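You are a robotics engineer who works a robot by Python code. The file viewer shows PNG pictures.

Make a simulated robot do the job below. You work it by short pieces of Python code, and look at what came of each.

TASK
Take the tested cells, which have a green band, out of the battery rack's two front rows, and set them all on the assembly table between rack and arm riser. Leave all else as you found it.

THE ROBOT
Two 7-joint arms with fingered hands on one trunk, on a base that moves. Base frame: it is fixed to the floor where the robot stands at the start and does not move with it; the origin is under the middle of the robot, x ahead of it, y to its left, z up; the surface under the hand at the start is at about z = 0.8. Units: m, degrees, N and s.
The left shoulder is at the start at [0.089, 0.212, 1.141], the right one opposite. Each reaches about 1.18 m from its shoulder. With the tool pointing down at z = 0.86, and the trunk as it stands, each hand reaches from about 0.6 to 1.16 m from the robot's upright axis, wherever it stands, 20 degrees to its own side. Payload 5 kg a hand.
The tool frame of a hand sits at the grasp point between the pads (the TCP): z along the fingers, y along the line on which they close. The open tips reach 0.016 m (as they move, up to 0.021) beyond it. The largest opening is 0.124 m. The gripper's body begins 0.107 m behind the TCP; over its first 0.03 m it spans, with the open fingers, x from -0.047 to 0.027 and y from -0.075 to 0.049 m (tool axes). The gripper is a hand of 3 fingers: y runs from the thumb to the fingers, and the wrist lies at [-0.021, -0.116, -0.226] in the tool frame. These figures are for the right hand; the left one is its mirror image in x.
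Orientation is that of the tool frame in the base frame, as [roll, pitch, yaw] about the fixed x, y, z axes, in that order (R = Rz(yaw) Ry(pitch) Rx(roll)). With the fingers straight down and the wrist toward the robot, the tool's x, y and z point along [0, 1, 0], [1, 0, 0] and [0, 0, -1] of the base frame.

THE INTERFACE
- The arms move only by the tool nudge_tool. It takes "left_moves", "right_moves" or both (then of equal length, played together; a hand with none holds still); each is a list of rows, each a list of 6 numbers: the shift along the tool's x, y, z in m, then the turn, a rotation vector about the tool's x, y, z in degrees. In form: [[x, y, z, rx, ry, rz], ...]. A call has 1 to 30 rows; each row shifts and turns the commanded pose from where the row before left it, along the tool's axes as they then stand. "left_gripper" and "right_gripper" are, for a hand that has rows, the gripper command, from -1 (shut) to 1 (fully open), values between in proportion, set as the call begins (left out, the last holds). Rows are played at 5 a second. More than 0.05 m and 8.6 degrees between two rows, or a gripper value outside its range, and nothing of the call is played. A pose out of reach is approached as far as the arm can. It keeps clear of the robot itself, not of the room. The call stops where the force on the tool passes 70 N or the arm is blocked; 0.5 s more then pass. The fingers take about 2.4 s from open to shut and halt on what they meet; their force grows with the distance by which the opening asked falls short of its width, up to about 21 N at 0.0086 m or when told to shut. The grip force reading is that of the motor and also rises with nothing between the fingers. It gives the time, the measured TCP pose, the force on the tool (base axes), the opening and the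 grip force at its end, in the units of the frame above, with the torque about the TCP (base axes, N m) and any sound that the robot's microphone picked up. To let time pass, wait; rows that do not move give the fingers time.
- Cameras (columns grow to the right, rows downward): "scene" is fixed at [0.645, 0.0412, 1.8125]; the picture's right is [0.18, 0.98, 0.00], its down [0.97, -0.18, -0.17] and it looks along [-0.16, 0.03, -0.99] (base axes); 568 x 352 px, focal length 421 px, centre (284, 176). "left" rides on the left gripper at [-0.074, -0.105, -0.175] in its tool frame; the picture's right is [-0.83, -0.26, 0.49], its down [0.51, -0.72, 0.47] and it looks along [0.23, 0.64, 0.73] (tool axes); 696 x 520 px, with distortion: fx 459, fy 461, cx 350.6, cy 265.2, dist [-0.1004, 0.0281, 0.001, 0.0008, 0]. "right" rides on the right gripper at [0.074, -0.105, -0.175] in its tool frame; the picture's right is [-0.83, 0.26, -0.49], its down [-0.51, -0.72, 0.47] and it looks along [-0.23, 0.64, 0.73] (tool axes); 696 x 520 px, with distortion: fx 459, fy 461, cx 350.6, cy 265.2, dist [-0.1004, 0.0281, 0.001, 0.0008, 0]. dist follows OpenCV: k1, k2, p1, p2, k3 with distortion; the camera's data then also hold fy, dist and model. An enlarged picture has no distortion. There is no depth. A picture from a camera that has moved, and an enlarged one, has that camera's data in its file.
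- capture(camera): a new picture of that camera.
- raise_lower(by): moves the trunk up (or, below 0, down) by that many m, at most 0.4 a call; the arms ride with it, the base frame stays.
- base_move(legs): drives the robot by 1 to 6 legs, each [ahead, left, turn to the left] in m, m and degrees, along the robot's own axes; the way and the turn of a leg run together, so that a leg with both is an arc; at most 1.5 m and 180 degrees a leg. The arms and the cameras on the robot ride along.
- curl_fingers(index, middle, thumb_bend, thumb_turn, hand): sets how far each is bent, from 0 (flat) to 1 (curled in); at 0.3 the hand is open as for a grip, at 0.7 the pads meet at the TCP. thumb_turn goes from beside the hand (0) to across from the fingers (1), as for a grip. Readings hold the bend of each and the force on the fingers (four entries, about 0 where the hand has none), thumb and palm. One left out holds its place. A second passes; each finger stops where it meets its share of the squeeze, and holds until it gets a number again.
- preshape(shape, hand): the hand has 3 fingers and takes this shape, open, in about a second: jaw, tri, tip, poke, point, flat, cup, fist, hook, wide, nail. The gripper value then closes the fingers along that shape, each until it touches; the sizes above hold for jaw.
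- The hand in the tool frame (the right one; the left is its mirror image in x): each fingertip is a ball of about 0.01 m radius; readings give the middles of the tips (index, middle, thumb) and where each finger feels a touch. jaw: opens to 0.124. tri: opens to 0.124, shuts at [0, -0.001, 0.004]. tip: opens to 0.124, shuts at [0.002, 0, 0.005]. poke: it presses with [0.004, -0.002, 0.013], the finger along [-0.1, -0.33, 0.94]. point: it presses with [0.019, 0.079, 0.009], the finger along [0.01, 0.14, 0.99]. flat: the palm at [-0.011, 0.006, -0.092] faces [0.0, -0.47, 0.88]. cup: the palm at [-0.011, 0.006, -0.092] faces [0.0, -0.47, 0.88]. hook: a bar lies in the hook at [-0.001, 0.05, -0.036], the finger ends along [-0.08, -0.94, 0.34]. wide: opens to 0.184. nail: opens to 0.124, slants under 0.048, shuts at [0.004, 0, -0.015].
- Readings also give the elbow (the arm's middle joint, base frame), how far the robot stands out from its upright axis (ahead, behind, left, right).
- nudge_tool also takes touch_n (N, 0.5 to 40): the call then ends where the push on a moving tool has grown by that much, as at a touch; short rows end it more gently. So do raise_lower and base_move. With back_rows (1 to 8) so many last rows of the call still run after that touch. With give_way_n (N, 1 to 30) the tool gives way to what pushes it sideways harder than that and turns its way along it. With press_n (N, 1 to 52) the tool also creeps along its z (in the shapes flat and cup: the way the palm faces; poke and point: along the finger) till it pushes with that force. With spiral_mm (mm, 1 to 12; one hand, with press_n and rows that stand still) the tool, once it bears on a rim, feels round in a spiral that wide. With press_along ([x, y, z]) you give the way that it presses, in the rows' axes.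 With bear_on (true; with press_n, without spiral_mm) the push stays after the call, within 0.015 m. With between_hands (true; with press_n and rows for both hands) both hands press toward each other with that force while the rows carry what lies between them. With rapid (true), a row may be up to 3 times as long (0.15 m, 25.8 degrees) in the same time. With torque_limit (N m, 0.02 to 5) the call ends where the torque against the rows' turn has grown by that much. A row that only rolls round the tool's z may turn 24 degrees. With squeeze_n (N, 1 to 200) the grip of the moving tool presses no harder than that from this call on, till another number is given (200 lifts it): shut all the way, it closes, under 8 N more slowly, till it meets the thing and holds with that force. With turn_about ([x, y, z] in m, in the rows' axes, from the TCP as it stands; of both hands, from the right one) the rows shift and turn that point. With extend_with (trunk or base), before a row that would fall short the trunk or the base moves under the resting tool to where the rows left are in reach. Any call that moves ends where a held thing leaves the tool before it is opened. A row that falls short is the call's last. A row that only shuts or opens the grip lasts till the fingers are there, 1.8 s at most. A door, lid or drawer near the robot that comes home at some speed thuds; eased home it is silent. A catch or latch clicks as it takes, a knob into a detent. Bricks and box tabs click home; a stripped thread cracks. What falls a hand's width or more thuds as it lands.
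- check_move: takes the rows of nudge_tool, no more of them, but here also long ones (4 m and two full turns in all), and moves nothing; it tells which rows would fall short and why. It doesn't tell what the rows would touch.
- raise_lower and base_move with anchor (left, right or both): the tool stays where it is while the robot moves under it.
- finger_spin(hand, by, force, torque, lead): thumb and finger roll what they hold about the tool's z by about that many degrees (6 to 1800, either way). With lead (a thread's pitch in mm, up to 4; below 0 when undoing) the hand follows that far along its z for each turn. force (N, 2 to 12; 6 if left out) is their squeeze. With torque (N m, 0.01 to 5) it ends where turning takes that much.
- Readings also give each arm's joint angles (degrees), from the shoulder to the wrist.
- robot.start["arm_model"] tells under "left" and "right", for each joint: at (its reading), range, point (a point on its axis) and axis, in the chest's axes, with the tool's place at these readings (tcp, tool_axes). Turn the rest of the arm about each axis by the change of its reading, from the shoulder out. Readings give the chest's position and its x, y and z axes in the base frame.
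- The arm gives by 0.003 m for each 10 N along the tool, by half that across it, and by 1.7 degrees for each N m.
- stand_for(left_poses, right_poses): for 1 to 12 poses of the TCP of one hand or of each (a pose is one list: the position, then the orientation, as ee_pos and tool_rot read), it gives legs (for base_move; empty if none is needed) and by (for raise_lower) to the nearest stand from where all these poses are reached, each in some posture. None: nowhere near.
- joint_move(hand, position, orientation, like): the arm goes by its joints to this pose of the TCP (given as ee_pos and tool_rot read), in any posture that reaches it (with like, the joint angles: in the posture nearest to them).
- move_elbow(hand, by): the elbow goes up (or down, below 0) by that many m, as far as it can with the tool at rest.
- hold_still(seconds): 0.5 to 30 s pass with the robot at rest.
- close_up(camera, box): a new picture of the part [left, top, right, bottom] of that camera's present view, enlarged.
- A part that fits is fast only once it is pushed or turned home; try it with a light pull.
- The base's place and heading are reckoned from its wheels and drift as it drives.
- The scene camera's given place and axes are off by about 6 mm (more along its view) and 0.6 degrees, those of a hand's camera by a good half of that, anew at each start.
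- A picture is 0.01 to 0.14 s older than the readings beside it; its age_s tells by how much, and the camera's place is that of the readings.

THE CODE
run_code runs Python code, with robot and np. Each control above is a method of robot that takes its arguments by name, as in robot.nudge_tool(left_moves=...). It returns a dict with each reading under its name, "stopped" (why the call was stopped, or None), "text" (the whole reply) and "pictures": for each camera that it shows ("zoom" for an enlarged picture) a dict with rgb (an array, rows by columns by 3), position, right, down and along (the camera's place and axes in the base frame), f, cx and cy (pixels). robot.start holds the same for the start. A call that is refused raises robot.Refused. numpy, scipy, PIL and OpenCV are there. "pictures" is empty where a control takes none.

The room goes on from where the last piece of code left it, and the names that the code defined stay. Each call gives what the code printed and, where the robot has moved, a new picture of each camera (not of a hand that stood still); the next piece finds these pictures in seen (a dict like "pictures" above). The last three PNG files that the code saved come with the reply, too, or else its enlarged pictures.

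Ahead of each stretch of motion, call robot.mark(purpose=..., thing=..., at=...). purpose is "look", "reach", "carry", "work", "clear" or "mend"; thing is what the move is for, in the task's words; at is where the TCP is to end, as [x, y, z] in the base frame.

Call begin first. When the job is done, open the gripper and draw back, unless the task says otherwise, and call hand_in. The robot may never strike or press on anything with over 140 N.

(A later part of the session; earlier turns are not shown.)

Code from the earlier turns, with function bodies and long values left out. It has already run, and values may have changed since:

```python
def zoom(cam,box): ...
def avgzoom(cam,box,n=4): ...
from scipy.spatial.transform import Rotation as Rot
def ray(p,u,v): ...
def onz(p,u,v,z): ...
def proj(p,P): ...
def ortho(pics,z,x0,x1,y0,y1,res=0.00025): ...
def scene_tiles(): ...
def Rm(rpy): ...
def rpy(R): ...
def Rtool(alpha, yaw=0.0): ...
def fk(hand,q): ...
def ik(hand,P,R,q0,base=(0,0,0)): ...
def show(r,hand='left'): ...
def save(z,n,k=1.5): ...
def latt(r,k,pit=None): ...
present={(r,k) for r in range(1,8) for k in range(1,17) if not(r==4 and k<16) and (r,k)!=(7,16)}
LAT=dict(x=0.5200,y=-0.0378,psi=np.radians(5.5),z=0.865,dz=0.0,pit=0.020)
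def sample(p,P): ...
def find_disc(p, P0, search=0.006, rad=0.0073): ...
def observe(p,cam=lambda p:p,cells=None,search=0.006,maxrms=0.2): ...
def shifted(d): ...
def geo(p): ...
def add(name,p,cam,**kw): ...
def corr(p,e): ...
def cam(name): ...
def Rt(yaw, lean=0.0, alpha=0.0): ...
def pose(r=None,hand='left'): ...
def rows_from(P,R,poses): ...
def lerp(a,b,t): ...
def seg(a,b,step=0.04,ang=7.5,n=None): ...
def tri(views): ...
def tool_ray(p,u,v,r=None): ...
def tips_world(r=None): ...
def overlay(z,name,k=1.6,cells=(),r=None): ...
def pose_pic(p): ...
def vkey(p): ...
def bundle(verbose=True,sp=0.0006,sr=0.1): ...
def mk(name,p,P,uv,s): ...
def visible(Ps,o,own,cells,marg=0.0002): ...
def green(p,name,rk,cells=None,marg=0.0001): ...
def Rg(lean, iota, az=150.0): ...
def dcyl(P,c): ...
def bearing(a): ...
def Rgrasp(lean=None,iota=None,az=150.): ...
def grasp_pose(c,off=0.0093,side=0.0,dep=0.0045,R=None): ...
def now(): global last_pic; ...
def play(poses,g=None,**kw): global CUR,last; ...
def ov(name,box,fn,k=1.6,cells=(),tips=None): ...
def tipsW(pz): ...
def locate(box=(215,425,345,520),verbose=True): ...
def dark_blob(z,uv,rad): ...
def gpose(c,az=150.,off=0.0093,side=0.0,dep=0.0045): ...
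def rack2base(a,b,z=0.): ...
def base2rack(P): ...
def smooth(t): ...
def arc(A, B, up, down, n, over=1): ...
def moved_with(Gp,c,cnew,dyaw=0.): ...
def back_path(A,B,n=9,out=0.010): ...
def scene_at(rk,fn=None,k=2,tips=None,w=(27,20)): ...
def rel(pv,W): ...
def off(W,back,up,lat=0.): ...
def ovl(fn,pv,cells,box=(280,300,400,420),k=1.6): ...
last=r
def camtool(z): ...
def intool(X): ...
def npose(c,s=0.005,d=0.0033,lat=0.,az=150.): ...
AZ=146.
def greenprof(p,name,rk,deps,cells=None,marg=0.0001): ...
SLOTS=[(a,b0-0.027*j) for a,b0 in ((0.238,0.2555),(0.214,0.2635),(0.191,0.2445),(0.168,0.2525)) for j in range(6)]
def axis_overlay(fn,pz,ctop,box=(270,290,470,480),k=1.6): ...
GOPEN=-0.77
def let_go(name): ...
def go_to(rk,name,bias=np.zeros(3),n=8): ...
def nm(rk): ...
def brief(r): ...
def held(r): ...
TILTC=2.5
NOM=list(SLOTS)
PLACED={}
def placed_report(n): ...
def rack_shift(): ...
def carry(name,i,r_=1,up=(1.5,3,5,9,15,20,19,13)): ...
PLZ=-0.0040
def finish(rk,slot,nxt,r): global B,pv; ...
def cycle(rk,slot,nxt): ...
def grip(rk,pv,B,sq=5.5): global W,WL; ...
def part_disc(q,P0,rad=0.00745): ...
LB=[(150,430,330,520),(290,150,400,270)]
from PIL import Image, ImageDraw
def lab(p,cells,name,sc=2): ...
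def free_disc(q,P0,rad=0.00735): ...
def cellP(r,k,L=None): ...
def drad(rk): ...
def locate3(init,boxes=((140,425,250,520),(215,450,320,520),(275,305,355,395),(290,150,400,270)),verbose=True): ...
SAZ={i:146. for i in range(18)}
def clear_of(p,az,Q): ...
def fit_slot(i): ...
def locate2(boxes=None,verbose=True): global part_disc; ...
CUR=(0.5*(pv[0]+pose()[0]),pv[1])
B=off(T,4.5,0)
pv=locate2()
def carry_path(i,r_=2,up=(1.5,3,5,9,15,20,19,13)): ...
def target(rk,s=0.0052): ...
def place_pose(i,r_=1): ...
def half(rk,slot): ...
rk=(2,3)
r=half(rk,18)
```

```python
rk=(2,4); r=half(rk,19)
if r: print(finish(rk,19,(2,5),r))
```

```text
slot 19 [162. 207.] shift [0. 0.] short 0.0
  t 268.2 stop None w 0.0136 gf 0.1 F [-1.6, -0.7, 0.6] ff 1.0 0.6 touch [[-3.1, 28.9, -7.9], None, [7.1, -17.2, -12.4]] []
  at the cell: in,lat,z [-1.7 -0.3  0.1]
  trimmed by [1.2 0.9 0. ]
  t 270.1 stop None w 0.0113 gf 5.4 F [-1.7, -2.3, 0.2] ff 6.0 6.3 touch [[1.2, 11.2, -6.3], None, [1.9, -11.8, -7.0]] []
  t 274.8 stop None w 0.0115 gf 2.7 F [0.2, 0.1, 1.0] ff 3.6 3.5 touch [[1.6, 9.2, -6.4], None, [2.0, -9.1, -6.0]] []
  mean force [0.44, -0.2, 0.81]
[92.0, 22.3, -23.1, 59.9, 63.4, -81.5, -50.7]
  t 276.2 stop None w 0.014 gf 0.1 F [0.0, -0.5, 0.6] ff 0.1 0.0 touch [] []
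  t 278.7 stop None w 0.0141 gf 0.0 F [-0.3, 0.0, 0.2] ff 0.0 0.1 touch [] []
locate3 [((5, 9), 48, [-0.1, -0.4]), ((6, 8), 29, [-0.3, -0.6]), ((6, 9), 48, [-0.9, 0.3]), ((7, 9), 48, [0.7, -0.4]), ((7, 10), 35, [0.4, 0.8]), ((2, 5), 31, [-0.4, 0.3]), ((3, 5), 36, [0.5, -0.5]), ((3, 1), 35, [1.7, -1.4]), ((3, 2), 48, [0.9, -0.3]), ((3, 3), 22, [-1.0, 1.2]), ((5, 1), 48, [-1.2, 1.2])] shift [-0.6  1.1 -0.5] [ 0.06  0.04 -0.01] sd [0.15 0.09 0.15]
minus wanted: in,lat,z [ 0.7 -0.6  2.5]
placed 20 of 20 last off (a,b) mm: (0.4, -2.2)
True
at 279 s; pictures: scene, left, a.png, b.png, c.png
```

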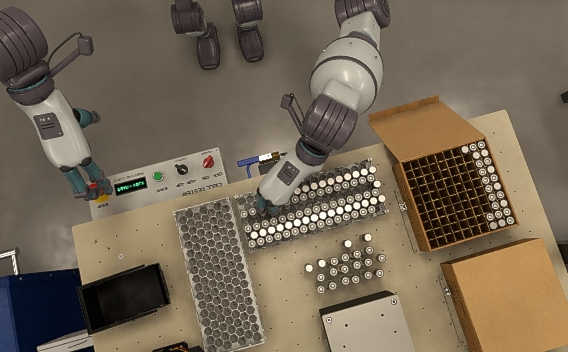

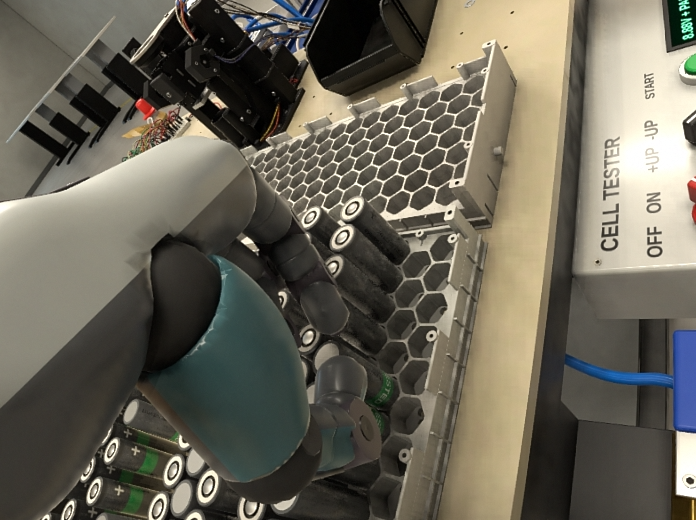

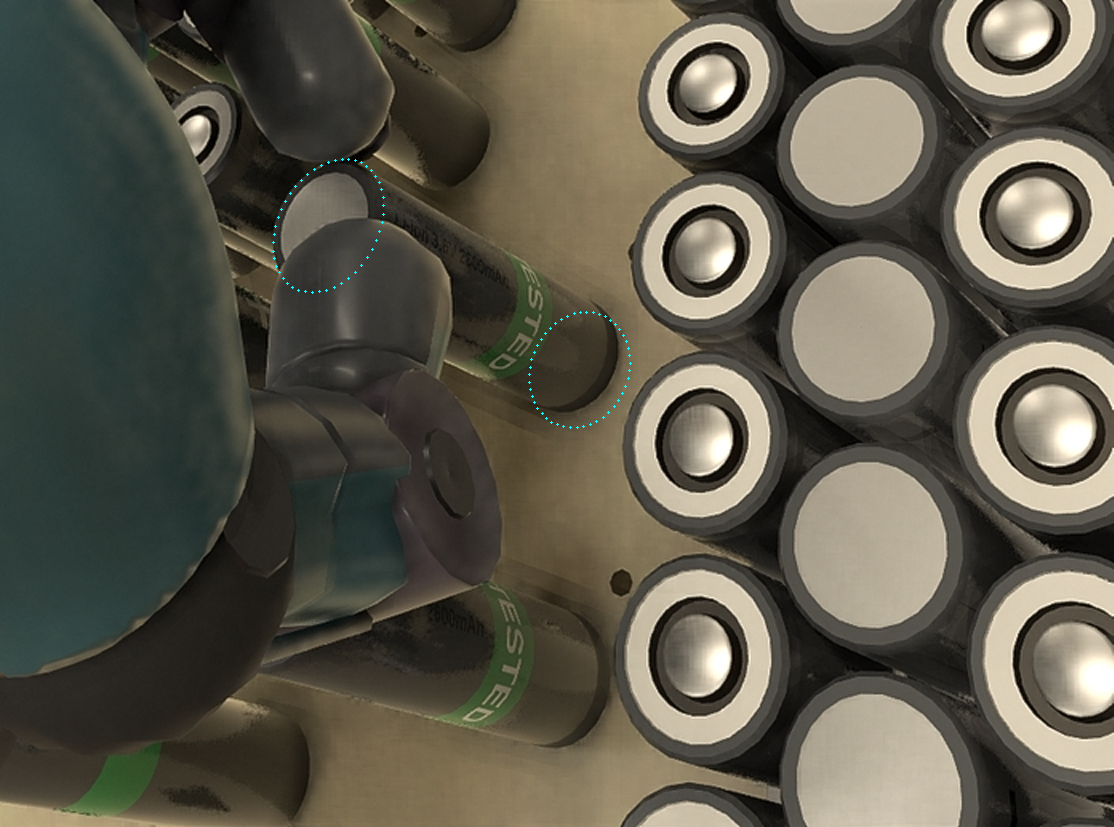

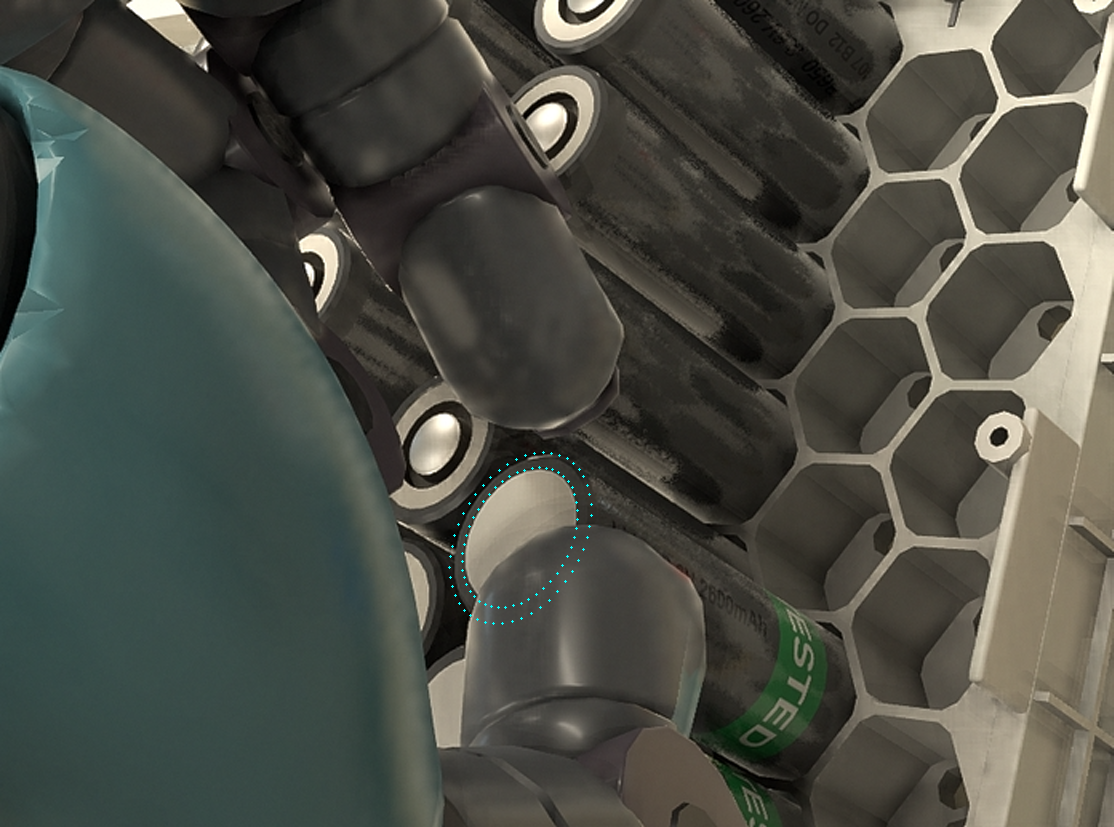

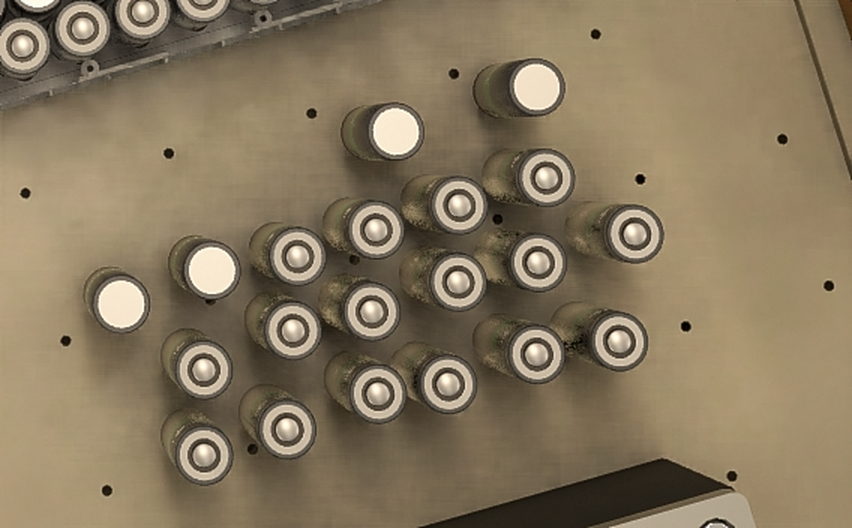

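```python
NOM[20]=(0.161,0.1635); NOM[21]=(0.161,0.121)
rk=(2,5); r=half(rk,20)
if r: print(finish(rk,20,(2,6),r))
```

```text
slot 20 [160.  165.5] shift [-1.  2.] short 0.0
  t 279.4 stop None w 0.014 gf 0.1 F [-1.6, -0.9, 2.2] ff 1.5 0.6 touch [[-4.6, 28.4, -7.9], None, [5.8, -17.2, -11.9]] []
  at the cell: in,lat,z [-1.5 -0.8  0.4]
  trimmed by [1.1 0.8 0. ]
  t 281.3 stop None w 0.0112 gf 5.4 F [-2.3, -1.3, 2.3] ff 7.9 8.5 touch [[-1.3, 12.3, -7.2], None, [2.0, -11.1, -8.4]] []
  t 285.8 stop None w 0.0105 gf 3.4 F [0.1, -0.3, 0.0] ff 3.3 3.3 touch [[1.4, 9.1, -5.3], None, [0.4, -9.2, -6.1]] []
  mean force [-0.44, 0.18, -0.43]
[92.2, 19.8, -24.3, 60.5, 61.9, -80.5, -48.2]
  1 mm lower, mean force [0.08, 0.22, 0.24]
  t 288.1 stop None w 0.0145 gf 0.1 F [-0.7, -0.6, -0.3] ff 0.0 0.1 touch [] []
  t 290.5 stop None w 0.0145 gf 0.0 F [0.7, 0.7, -0.2] ff 0.0 0.1 touch [] []
locate3 [((5, 10), 48, [0.3, -0.3]), ((6, 9), 35, [-0.9, 0.1]), ((6, 10), 48, [-0.5, -0.2]), ((7, 10), 48, [0.4, -0.4]), ((7, 11), 34, [0.2, 0.4]), ((2, 6), 36, [0.3, -0.2]), ((3, 6), 31, [-0.4, 0.5]), ((3, 2), 37, [0.5, -0.8]), ((3, 3), 48, [0.1, 0.3]), ((5, 1), 36, [0.9, -1.2]), ((5, 2), 46, [-1.1, 1.7]), ((6, 1), 28, [-0.1, 0.2])] shift [-1.8  0.1  1. ] [ 0.08 -0.02 -0.16] sd [0.11 0.08 0.13]
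minus wanted: in,lat,z [-0.3 -0.7  1.4]
placed 21 of 21 last off (a,b) mm: (0.8, -0.0)
True
at 291 s; pictures: scene, left, a.png, b.png, c.png
```

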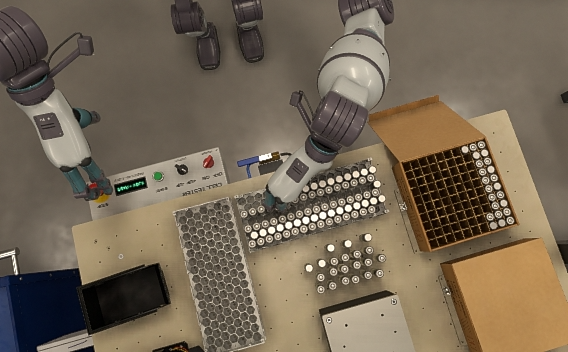

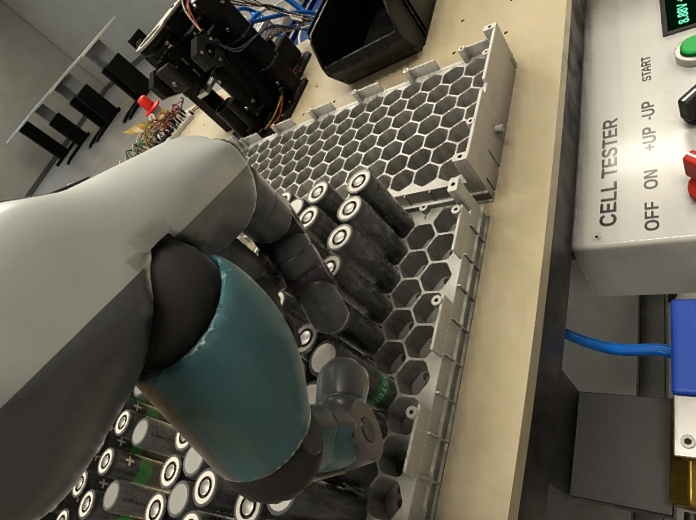

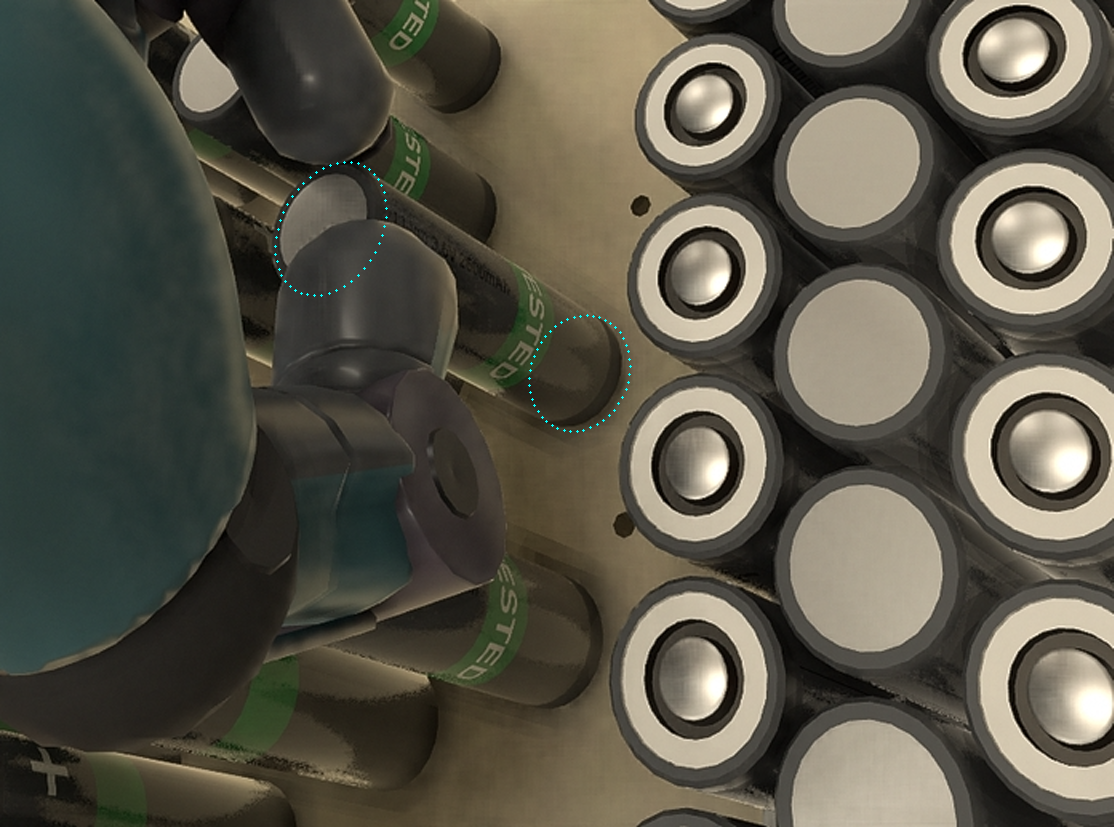

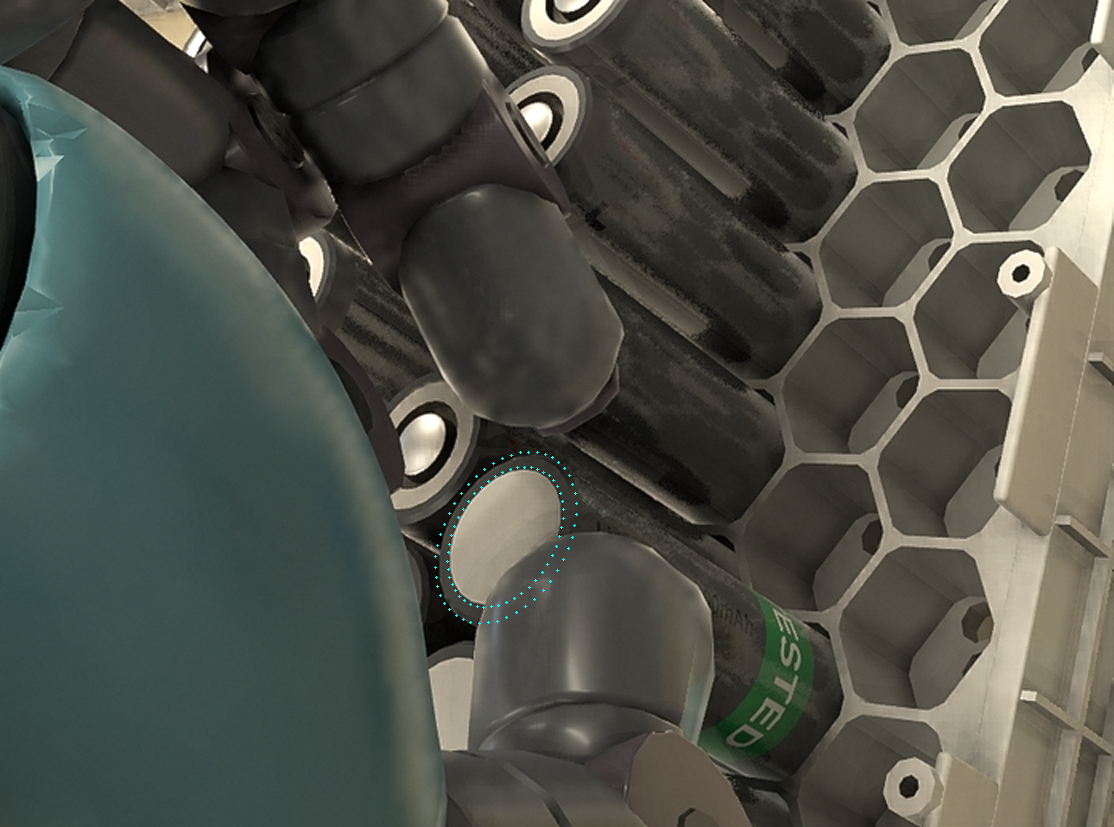

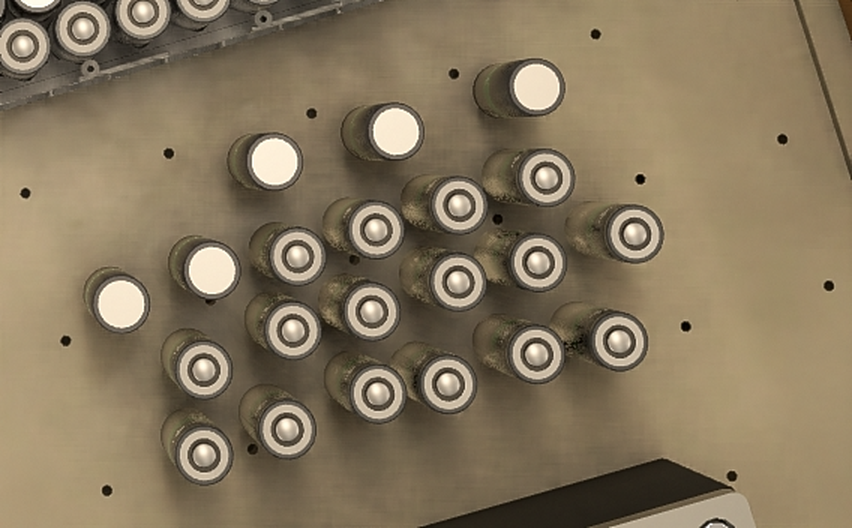

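```python
rk=(2,6); r=half(rk,21)
```

```text
slot 21 [161. 121.] shift [0. 0.] short 0.0
  t 291.4 stop None w 0.015 gf 0.0 F [-2.2, -0.2, 0.8] ff 0.5 1.9 touch [[-3.0, 26.9, -5.9], None, [4.9, -15.9, -12.9]] []
  at the cell: in,lat,z [-0.9 -0.6  0.4]
  trimmed by [0.6 0.4 0. ]
  t 293.3 stop None w 0.0118 gf 5.0 F [-2.5, -1.7, 1.1] ff 6.4 7.6 touch [[0.4, 12.1, -7.0], None, [1.5, -10.5, -8.6]] []
  t 297.8 stop None w 0.0095 gf 3.0 F [-0.4, 0.0, -1.8] ff 3.1 3.1 touch [[1.3, 8.9, -5.0], None, [2.5, -10.5, -5.7]] []
  mean force [0.5, -0.12, 0.1]
[92.6, 17.2, -25.8, 60.9, 59.9, -79.2, -45.4]
at 298 s; pictures: scene, left, a.png
```

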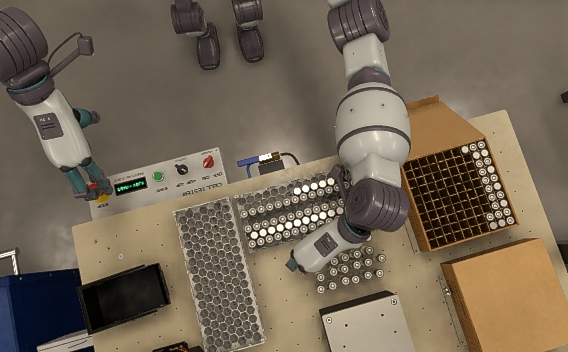

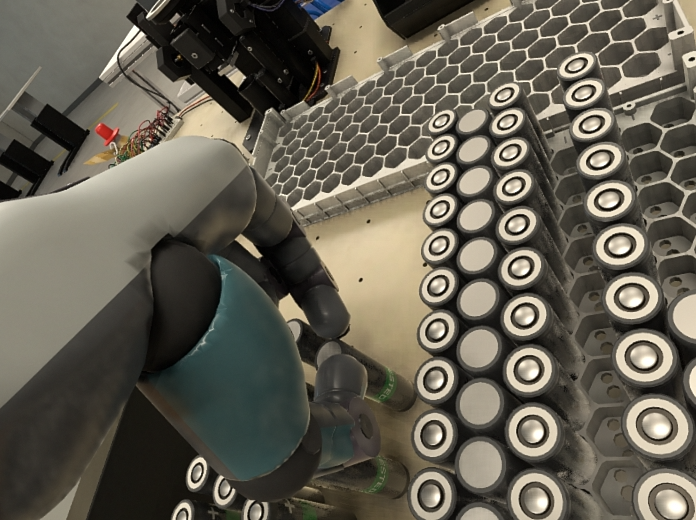

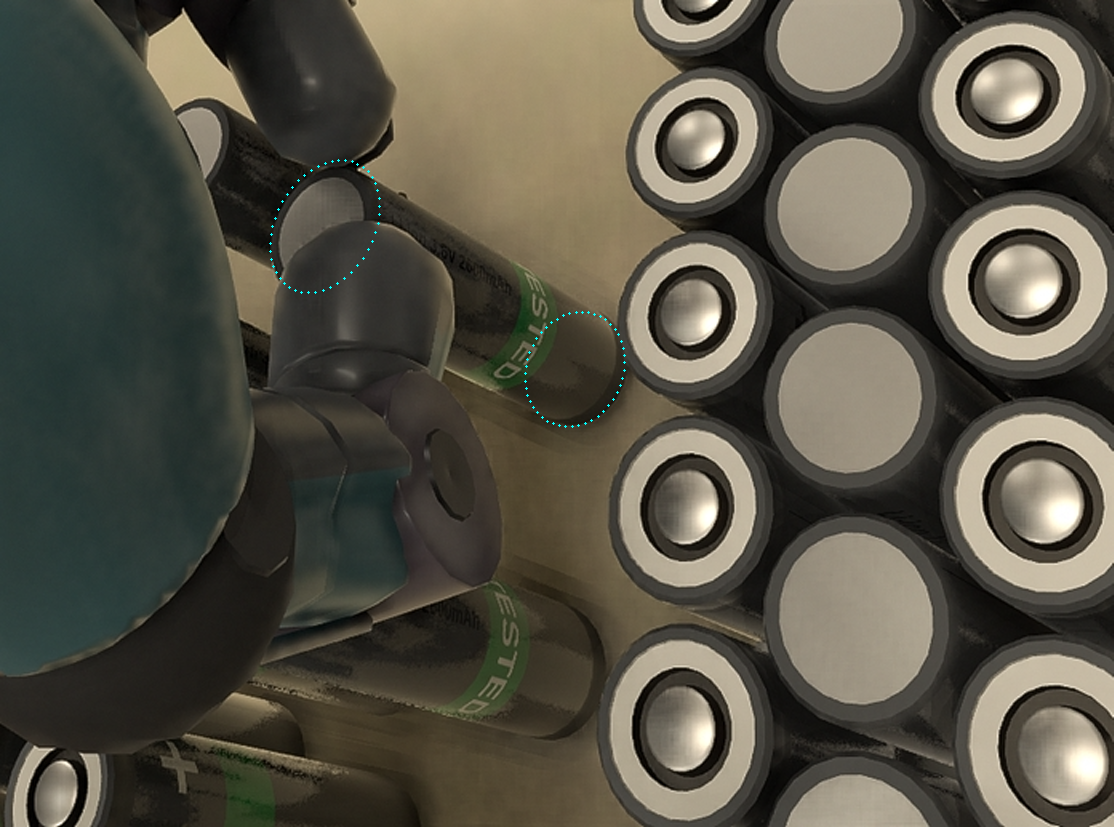

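```python
p0=robot.capture(camera='left')['pictures']['left']; P0,R0=pose_pic(p0); q0=cam('left')(p0)
def view_from(P,R):
    q=dict(q0); D=R@R0.T; q['position']=P+D@(q0['position']-P0)
    for k in('right','down','along'): q[k]=D@q0[k]
    return q
for P in [(0.50,0.22,1.0),(0.46,0.22,1.0),(0.50,0.26,1.0),(0.45,0.26,1.02),(0.52,0.24,1.02)]:
    q=view_from(np.array(P),CUR[1])
    print(P,np.round(q['position'],2),[np.round(proj(q,cellP(2,k)-bearing(90)*0.009-[0,0,0.045])[0]).astype(int).tolist() for k in (1,7,12,15,16)])
print(np.round(CUR[0],3))
```

```text
(0.5, 0.22, 1.0) [0.36 0.28 1.16] [[468, 181], [471, 281], [472, 390], [472, 470], [472, 499]]
(0.46, 0.22, 1.0) [0.32 0.28 1.16] [[433, 190], [431, 286], [427, 390], [424, 464], [422, 491]]
(0.5, 0.26, 1.0) [0.36 0.32 1.16] [[470, 152], [474, 243], [476, 342], [477, 415], [477, 441]]
(0.45, 0.26, 1.02) [0.31 0.32 1.18] [[437, 175], [436, 261], [433, 353], [430, 418], [430, 442]]
(0.52, 0.24, 1.02) [0.38 0.3  1.18] [[495, 173], [501, 269], [507, 373], [510, 449], [511, 477]]
[0.675 0.089 0.855]
at 298 s; pictures: none, as the robot has not moved
```

```python
A=CUR; E=(np.array([0.47,0.24,1.02]),CUR[1])
robot.mark(purpose='clear',thing=nm(rk),at=list(map(float,E[0])))
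r=play([A,off(A,0.3,2),off(A,1.5,7),off(A,3,16),off(A,5,32),off(A,9,55)],g=GOPEN); brief(r)
S=CUR; pts=[]
for t in np.linspace(0,1,11)[1:]:
    u=smooth(t); v=1-(1-t)**2
    pts.append((np.r_[S[0][:2]+(E[0][:2]-S[0][:2])*u,S[0][2]+(E[0][2]-S[0][2])*v],S[1]))
r=play(pts,g=1,squeeze_n=200); brief(r)
save(placed_report(22),'a',1.7)
save(zoom('left',[340,130,600,500]),'b',1.7)
save(zoom('scene',[220,140,420,330]),'c',2)
```

```text
t 300.0 stop None w 0.0141 gf 0.1 F [-0.6, -0.1, -1.2] ff 0.0 0.0 touch [] []
  t 302.4 stop None w 0.112 gf 0.1 F [0.0, -0.3, -0.1] ff 0.0 0.1 touch [] []
placed 22 of 22 last off (a,b) mm: (-1.1, -1.2)
at 304 s; pictures: scene, left, a.png, b.png, c.png
```

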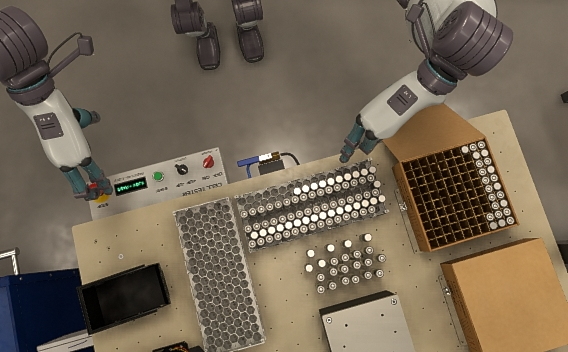

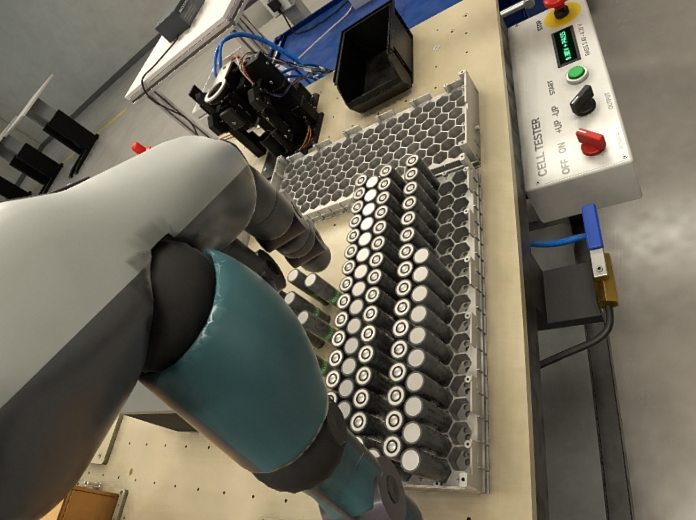

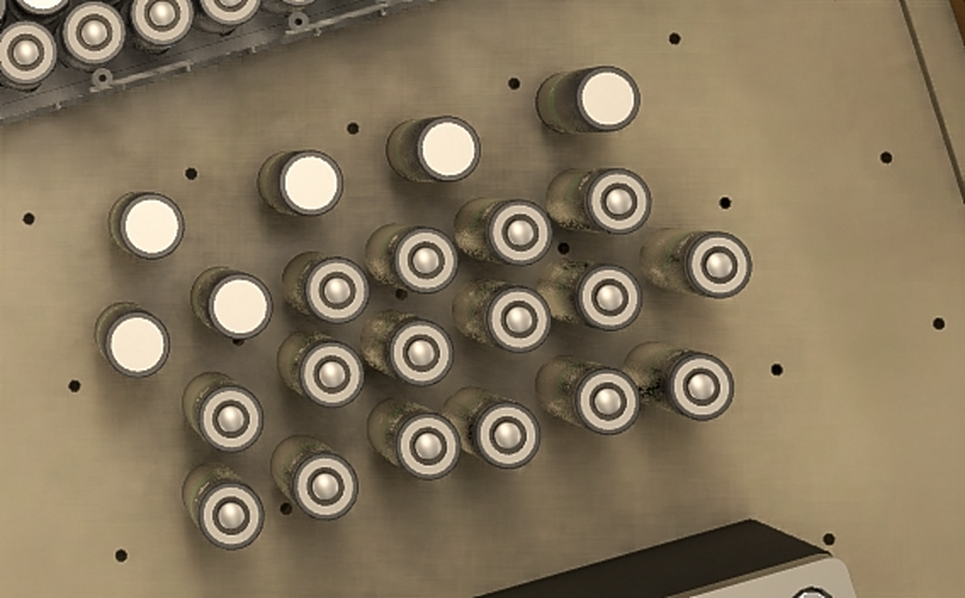

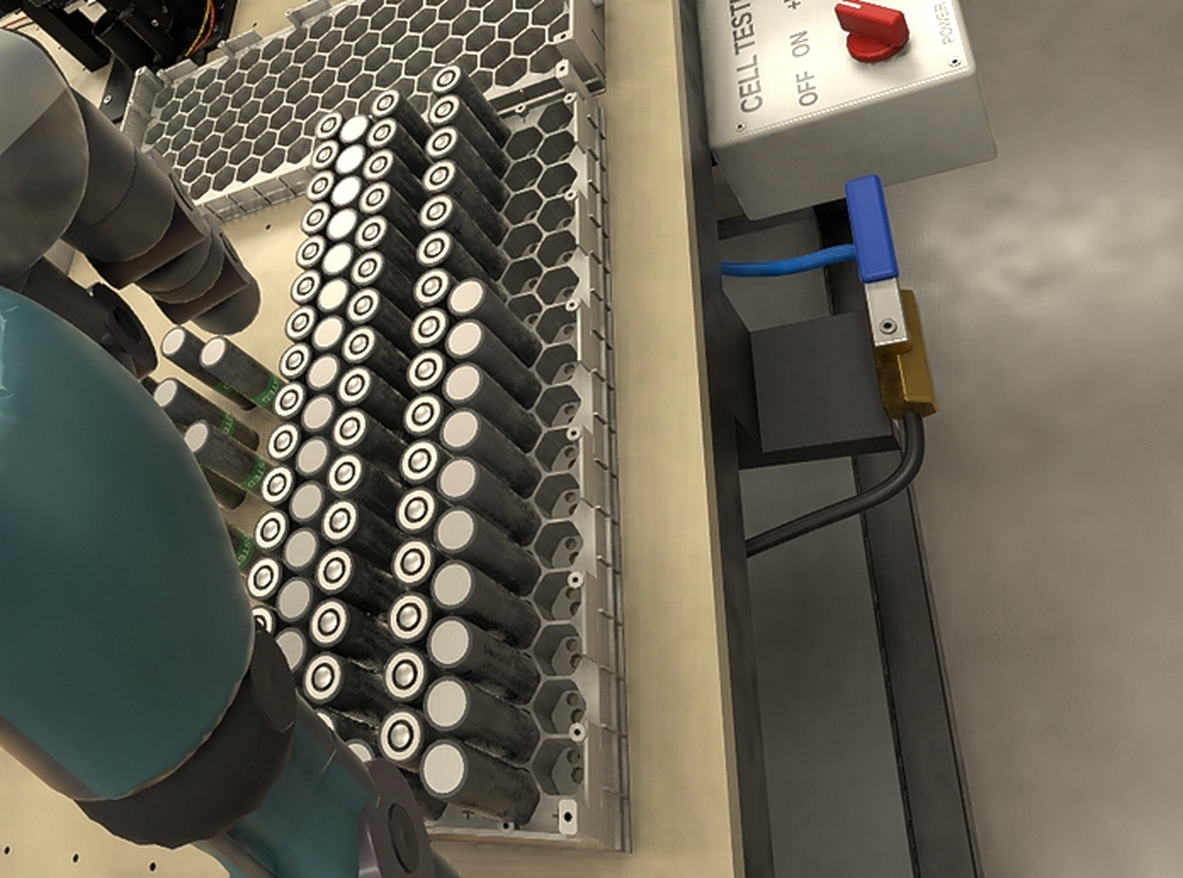

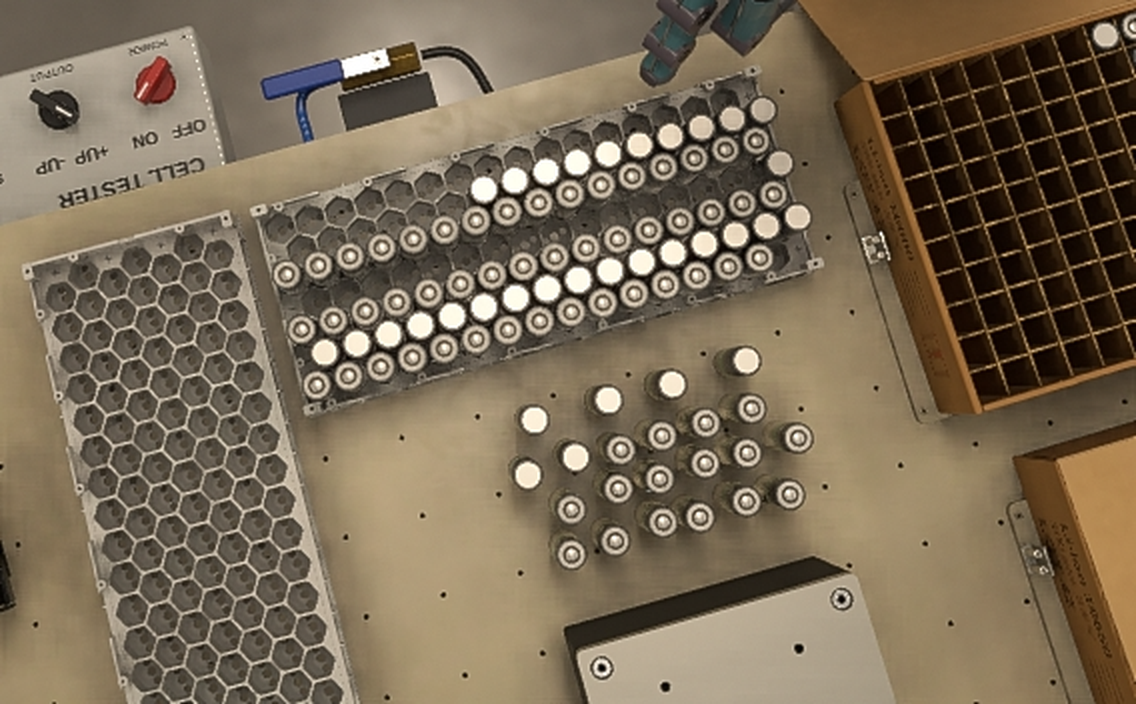

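```python
save(zoom('left',[385,360,505,500]),'a',1.6)
s0=robot.start['pictures']['scene']['rgb']; s1=robot.capture(camera='scene')['pictures']['scene']['rgb']
Image.fromarray(np.vstack([s0,s1]).astype(np.uint8)).resize((1136,1408),Image.LANCZOS).save('b.png')
res={}
for bx in [(235,170,320,255),(300,150,395,235)]:
    z=zoom('scene',list(bx))
    for o in observe(z,cam('scene'),cells=present,search=0.004,maxrms=0.3): res[o[0]]=o[2][:2]*1000
print(len(res),'of',len(present),'rack cells found; missing',sorted(set(present)-set(res)),'max off',np.round(max(np.linalg.norm(v) for v in res.values()),1))
Q=np.array(list(PLACED.values())); print('a',Q[:,0].min(),Q[:,0].max(),'b',Q[:,1].min(),Q[:,1].max())
Image.fromarray(np.abs(s0.astype(int)-s1.astype(int)).clip(0,255).astype(np.uint8)).resize((1136,704)).save('c.png')
```

```text
74 of 74 rack cells found; missing [] max off 1.1
a 0.1599117737421771 0.24250993591324324 b 0.10701682777800112 0.2670418665908059
at 308 s; pictures: a.png, b.png, c.png
```

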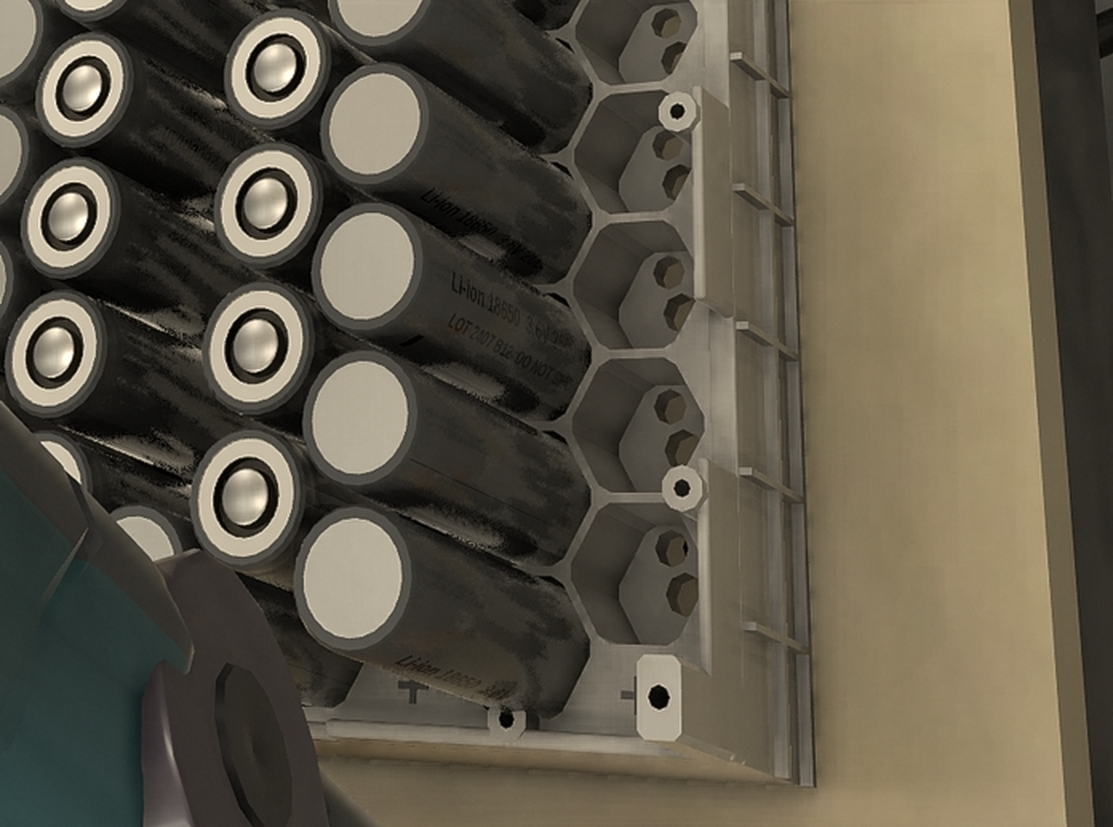

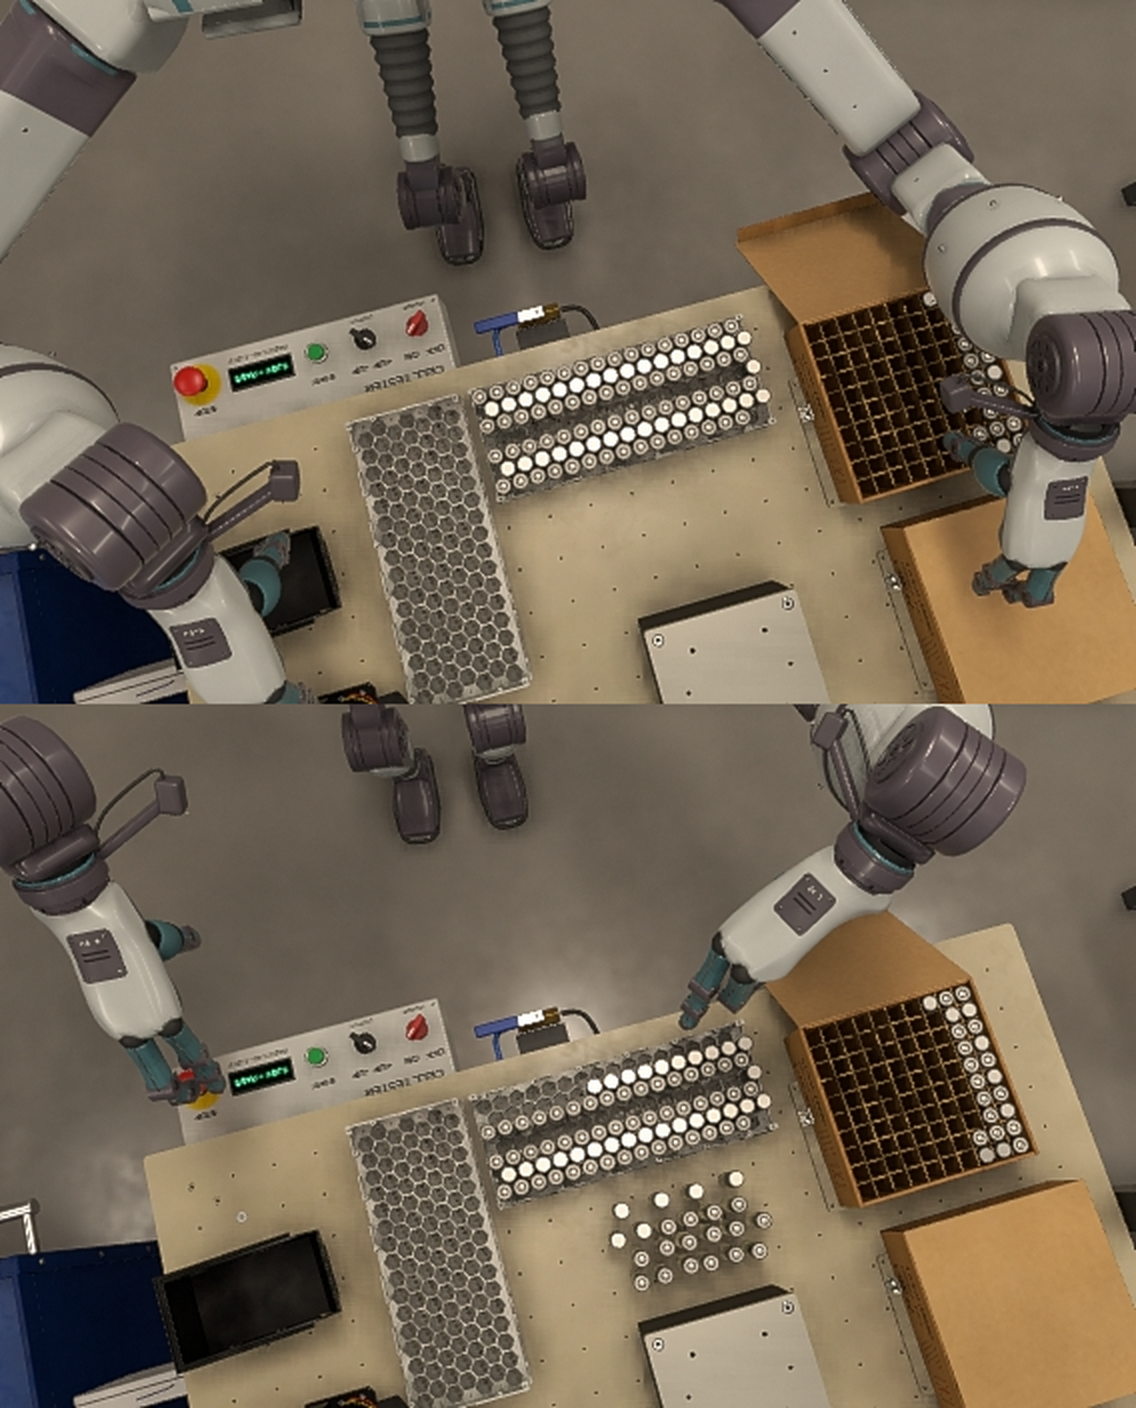

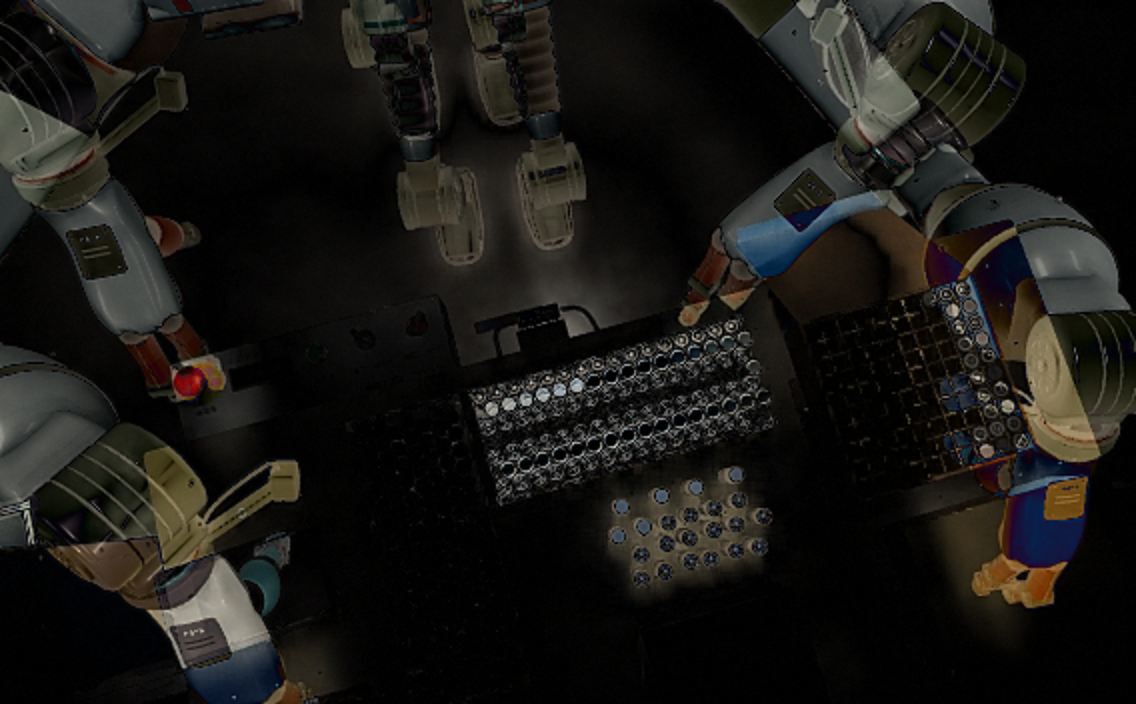

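Request:
hand_in()

```text
Handed in.
```

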